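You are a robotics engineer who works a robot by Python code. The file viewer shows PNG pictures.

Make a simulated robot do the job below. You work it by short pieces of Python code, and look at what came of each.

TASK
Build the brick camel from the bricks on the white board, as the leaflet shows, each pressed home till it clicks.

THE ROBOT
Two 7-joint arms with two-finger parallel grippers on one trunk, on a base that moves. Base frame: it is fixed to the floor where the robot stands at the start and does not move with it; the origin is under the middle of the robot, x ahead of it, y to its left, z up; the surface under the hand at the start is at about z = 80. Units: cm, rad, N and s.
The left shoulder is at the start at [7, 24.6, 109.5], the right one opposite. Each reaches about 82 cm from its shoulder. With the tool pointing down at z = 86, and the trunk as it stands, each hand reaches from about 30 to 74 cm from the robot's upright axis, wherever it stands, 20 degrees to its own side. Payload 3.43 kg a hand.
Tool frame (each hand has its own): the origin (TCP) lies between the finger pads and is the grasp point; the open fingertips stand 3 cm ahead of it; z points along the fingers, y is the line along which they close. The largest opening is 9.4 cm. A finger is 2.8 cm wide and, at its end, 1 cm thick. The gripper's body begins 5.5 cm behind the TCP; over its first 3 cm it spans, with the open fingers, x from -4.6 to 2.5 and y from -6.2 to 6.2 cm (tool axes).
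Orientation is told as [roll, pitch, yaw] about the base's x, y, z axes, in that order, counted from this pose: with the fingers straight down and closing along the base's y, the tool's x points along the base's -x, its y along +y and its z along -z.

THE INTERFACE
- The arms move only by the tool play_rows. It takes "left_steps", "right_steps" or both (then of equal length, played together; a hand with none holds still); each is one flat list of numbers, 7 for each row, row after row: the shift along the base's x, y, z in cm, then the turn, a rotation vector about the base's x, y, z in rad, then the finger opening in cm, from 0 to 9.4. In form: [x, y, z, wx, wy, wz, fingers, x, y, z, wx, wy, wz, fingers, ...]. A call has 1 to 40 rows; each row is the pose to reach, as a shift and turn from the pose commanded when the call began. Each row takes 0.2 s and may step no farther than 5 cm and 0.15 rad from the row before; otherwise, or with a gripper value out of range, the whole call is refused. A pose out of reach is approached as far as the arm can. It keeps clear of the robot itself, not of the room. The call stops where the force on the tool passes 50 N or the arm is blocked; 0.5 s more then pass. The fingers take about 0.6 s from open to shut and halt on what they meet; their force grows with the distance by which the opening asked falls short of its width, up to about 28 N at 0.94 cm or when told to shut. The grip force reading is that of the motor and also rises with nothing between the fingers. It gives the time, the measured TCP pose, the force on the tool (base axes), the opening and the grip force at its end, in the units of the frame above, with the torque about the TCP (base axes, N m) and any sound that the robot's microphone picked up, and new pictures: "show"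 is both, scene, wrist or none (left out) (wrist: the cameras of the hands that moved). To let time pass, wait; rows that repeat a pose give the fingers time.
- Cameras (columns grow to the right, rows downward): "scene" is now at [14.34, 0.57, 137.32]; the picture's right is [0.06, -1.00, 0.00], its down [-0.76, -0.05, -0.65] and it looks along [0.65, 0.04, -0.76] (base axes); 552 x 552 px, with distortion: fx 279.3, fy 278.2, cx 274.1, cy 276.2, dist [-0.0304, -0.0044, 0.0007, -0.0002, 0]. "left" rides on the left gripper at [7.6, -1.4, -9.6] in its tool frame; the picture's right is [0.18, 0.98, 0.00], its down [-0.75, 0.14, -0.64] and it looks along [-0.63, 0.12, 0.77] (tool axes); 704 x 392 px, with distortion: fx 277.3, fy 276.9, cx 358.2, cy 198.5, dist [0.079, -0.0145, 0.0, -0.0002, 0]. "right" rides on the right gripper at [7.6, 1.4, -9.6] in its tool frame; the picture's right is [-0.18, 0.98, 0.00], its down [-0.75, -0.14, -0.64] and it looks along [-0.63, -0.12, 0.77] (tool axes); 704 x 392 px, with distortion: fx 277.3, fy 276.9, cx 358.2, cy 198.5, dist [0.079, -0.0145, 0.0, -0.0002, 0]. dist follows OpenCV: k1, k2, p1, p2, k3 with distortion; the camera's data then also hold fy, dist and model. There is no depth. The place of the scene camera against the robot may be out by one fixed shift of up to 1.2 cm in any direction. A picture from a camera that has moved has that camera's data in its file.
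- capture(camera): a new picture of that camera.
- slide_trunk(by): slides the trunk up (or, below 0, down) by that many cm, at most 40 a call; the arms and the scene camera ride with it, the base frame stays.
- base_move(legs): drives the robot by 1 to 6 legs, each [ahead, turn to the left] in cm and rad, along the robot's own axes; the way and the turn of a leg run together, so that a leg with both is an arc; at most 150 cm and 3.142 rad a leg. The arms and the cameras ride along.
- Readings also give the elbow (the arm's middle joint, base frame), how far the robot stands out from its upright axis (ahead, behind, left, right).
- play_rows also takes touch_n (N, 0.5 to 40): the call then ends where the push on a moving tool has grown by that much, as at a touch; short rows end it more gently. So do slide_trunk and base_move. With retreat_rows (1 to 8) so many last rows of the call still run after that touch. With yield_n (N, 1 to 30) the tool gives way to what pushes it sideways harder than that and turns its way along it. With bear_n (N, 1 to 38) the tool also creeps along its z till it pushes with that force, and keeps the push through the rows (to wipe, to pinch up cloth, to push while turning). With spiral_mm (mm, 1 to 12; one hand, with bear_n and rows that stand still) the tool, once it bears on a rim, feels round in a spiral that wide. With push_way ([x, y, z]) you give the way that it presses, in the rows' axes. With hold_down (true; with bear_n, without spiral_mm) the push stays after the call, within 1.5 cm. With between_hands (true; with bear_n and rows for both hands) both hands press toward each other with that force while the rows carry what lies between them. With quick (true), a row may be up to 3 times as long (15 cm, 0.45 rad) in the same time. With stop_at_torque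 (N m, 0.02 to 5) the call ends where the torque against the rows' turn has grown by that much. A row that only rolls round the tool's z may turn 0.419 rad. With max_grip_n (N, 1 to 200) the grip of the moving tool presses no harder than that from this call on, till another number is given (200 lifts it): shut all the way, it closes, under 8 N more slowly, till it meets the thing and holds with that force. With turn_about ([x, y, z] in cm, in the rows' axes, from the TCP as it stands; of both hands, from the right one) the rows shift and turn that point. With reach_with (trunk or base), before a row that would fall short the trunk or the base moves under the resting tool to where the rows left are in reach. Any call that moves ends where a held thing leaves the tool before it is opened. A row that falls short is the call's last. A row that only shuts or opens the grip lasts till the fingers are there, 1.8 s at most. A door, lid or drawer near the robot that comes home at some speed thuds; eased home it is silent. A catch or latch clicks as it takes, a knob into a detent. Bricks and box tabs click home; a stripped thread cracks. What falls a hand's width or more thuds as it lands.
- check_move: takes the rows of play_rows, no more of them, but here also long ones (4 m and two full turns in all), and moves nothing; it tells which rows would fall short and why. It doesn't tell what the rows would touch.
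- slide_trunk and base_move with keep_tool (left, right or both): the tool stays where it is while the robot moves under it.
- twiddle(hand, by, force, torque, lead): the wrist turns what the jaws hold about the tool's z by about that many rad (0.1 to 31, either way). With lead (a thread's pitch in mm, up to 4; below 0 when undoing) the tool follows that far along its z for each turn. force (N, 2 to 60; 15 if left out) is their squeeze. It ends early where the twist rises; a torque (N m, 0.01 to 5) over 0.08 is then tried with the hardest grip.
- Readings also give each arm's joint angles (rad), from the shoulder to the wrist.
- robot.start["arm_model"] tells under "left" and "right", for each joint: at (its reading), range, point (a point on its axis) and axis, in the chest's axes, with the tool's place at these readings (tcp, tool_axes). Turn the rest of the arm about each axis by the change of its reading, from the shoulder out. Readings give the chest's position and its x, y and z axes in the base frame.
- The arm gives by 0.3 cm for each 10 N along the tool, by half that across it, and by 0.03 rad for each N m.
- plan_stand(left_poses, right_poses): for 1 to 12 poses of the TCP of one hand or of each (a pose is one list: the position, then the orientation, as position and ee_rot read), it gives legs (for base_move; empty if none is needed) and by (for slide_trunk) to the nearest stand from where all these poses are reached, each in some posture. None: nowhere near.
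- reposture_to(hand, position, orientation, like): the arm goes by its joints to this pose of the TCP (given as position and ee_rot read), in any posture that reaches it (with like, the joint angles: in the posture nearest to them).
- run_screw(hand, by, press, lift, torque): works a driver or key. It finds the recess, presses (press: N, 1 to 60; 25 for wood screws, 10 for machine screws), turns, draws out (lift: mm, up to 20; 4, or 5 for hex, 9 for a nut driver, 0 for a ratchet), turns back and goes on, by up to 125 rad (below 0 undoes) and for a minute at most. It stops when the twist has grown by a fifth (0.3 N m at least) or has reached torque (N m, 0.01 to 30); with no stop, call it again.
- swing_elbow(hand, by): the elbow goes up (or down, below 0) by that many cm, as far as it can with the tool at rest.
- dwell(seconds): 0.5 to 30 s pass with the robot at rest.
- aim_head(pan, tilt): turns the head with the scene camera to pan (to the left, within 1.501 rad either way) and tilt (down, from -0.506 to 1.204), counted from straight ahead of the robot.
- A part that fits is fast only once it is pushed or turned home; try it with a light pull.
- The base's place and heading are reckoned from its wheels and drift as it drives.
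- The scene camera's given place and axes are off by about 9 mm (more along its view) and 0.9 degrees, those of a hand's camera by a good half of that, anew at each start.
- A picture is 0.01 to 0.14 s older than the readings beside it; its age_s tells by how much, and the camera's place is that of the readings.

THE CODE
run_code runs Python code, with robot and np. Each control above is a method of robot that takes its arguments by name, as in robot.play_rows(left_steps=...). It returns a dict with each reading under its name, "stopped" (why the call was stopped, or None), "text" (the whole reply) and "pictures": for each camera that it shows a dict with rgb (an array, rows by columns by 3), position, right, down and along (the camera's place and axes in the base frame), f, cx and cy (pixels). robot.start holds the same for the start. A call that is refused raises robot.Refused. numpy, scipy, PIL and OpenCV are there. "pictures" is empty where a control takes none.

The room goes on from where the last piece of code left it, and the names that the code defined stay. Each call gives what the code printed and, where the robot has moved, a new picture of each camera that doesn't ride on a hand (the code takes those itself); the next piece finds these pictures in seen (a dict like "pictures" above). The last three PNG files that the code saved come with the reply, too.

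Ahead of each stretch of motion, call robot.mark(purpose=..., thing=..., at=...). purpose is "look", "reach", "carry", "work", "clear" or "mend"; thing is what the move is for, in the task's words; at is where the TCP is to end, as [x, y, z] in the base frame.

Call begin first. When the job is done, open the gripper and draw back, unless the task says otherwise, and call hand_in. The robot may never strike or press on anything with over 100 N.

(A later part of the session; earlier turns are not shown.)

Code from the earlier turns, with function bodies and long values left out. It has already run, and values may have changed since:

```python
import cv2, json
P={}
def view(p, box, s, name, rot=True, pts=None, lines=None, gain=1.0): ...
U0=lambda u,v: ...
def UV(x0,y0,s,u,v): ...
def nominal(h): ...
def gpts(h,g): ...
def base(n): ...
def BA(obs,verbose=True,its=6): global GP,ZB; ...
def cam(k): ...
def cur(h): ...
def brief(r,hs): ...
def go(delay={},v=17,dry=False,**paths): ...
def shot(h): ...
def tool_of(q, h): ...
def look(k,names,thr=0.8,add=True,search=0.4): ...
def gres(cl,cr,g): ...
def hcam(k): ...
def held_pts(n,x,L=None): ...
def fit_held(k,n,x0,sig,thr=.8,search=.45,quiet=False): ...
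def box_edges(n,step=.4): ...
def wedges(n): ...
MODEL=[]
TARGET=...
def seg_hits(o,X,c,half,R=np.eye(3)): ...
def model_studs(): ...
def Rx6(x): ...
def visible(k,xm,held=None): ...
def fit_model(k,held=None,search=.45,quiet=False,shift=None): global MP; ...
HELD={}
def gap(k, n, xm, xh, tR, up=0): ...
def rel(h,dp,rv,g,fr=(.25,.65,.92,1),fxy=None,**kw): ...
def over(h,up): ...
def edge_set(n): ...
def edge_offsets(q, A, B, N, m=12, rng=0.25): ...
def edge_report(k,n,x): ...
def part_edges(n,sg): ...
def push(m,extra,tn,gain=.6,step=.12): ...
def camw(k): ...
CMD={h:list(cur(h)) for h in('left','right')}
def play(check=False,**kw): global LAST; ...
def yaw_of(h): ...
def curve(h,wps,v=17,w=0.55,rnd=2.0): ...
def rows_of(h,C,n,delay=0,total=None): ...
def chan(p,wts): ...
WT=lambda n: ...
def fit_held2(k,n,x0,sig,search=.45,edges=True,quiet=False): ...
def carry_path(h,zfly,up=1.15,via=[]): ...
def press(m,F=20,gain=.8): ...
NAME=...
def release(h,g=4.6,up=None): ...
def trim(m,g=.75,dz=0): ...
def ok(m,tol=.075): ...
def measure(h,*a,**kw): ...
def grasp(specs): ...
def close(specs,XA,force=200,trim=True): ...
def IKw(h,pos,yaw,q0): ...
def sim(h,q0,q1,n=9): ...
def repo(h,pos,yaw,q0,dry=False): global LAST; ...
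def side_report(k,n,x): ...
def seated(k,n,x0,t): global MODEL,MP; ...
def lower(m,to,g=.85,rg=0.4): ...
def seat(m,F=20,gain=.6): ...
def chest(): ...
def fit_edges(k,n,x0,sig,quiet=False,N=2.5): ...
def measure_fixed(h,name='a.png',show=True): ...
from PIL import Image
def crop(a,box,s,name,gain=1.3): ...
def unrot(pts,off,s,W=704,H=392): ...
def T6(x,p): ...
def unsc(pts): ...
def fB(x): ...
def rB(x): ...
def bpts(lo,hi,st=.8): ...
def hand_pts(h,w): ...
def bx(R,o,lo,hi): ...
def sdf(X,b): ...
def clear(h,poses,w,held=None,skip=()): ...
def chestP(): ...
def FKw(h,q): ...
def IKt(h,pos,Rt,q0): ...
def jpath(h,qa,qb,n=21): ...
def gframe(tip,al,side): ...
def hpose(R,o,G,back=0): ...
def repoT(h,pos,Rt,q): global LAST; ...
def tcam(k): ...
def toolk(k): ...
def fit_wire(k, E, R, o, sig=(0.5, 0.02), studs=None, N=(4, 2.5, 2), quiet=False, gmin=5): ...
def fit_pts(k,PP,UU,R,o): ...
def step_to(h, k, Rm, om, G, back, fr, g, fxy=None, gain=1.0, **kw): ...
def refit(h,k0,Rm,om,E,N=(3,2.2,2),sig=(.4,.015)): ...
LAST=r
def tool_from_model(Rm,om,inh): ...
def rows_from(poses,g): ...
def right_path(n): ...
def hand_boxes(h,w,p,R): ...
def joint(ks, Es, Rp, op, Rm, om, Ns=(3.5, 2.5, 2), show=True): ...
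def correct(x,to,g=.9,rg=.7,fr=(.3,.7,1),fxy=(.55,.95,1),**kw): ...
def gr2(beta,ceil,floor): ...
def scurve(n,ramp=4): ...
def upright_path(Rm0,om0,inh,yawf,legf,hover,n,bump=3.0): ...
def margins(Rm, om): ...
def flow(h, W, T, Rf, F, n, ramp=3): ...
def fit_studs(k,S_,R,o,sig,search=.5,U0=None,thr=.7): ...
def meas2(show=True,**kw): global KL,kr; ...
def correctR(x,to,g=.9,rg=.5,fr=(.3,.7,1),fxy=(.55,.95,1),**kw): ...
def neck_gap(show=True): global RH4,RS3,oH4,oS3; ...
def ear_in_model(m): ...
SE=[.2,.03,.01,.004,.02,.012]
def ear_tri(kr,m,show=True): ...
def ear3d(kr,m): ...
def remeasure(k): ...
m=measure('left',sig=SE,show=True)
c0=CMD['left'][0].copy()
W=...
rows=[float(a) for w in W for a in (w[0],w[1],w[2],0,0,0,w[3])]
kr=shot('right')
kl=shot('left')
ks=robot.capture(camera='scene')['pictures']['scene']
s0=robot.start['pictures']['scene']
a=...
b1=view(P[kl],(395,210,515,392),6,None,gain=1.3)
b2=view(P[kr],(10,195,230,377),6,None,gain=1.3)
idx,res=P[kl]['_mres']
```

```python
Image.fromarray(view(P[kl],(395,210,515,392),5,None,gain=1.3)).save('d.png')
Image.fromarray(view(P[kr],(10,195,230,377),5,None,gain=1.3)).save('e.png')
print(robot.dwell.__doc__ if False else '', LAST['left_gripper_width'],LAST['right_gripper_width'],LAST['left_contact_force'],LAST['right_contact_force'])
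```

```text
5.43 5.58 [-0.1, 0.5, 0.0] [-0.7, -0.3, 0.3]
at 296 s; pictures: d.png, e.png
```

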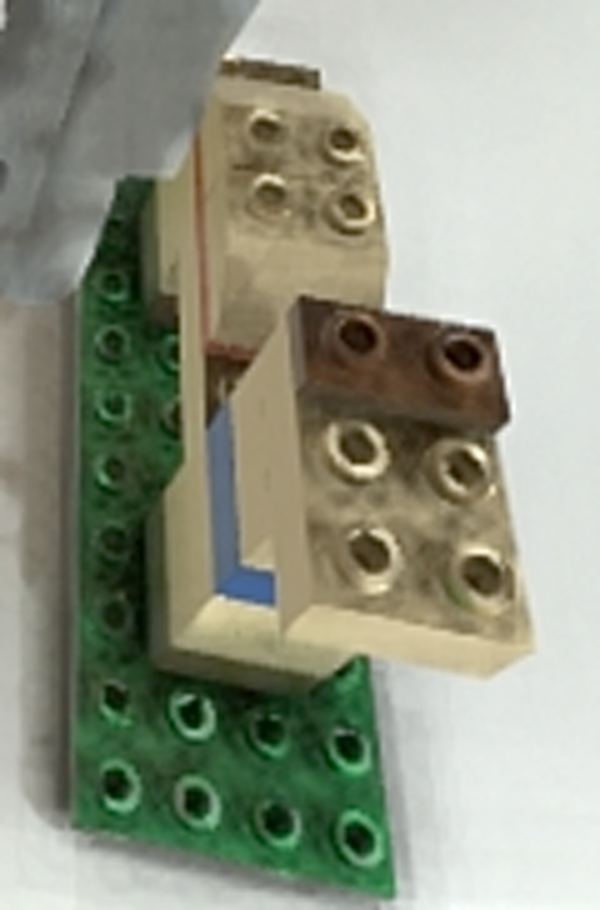

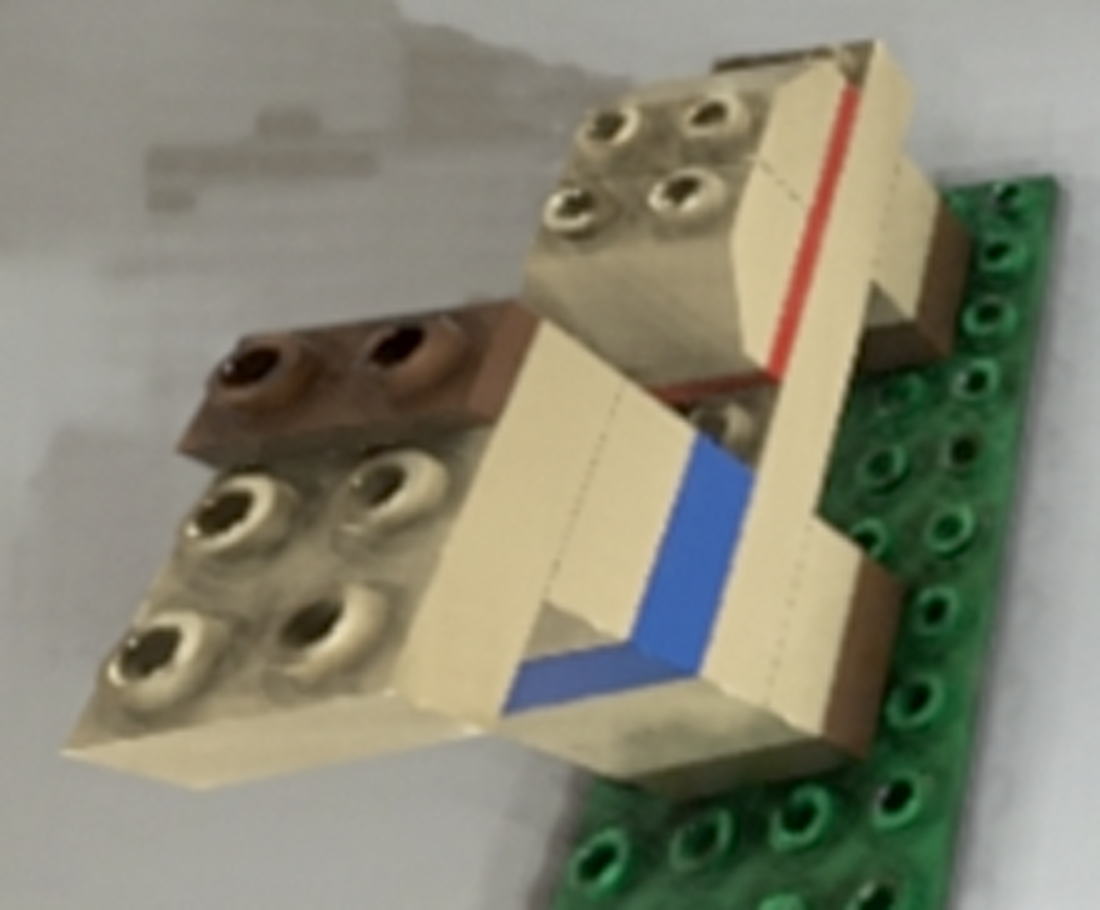

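Request:
hand_in()

```text
Handed in.
```

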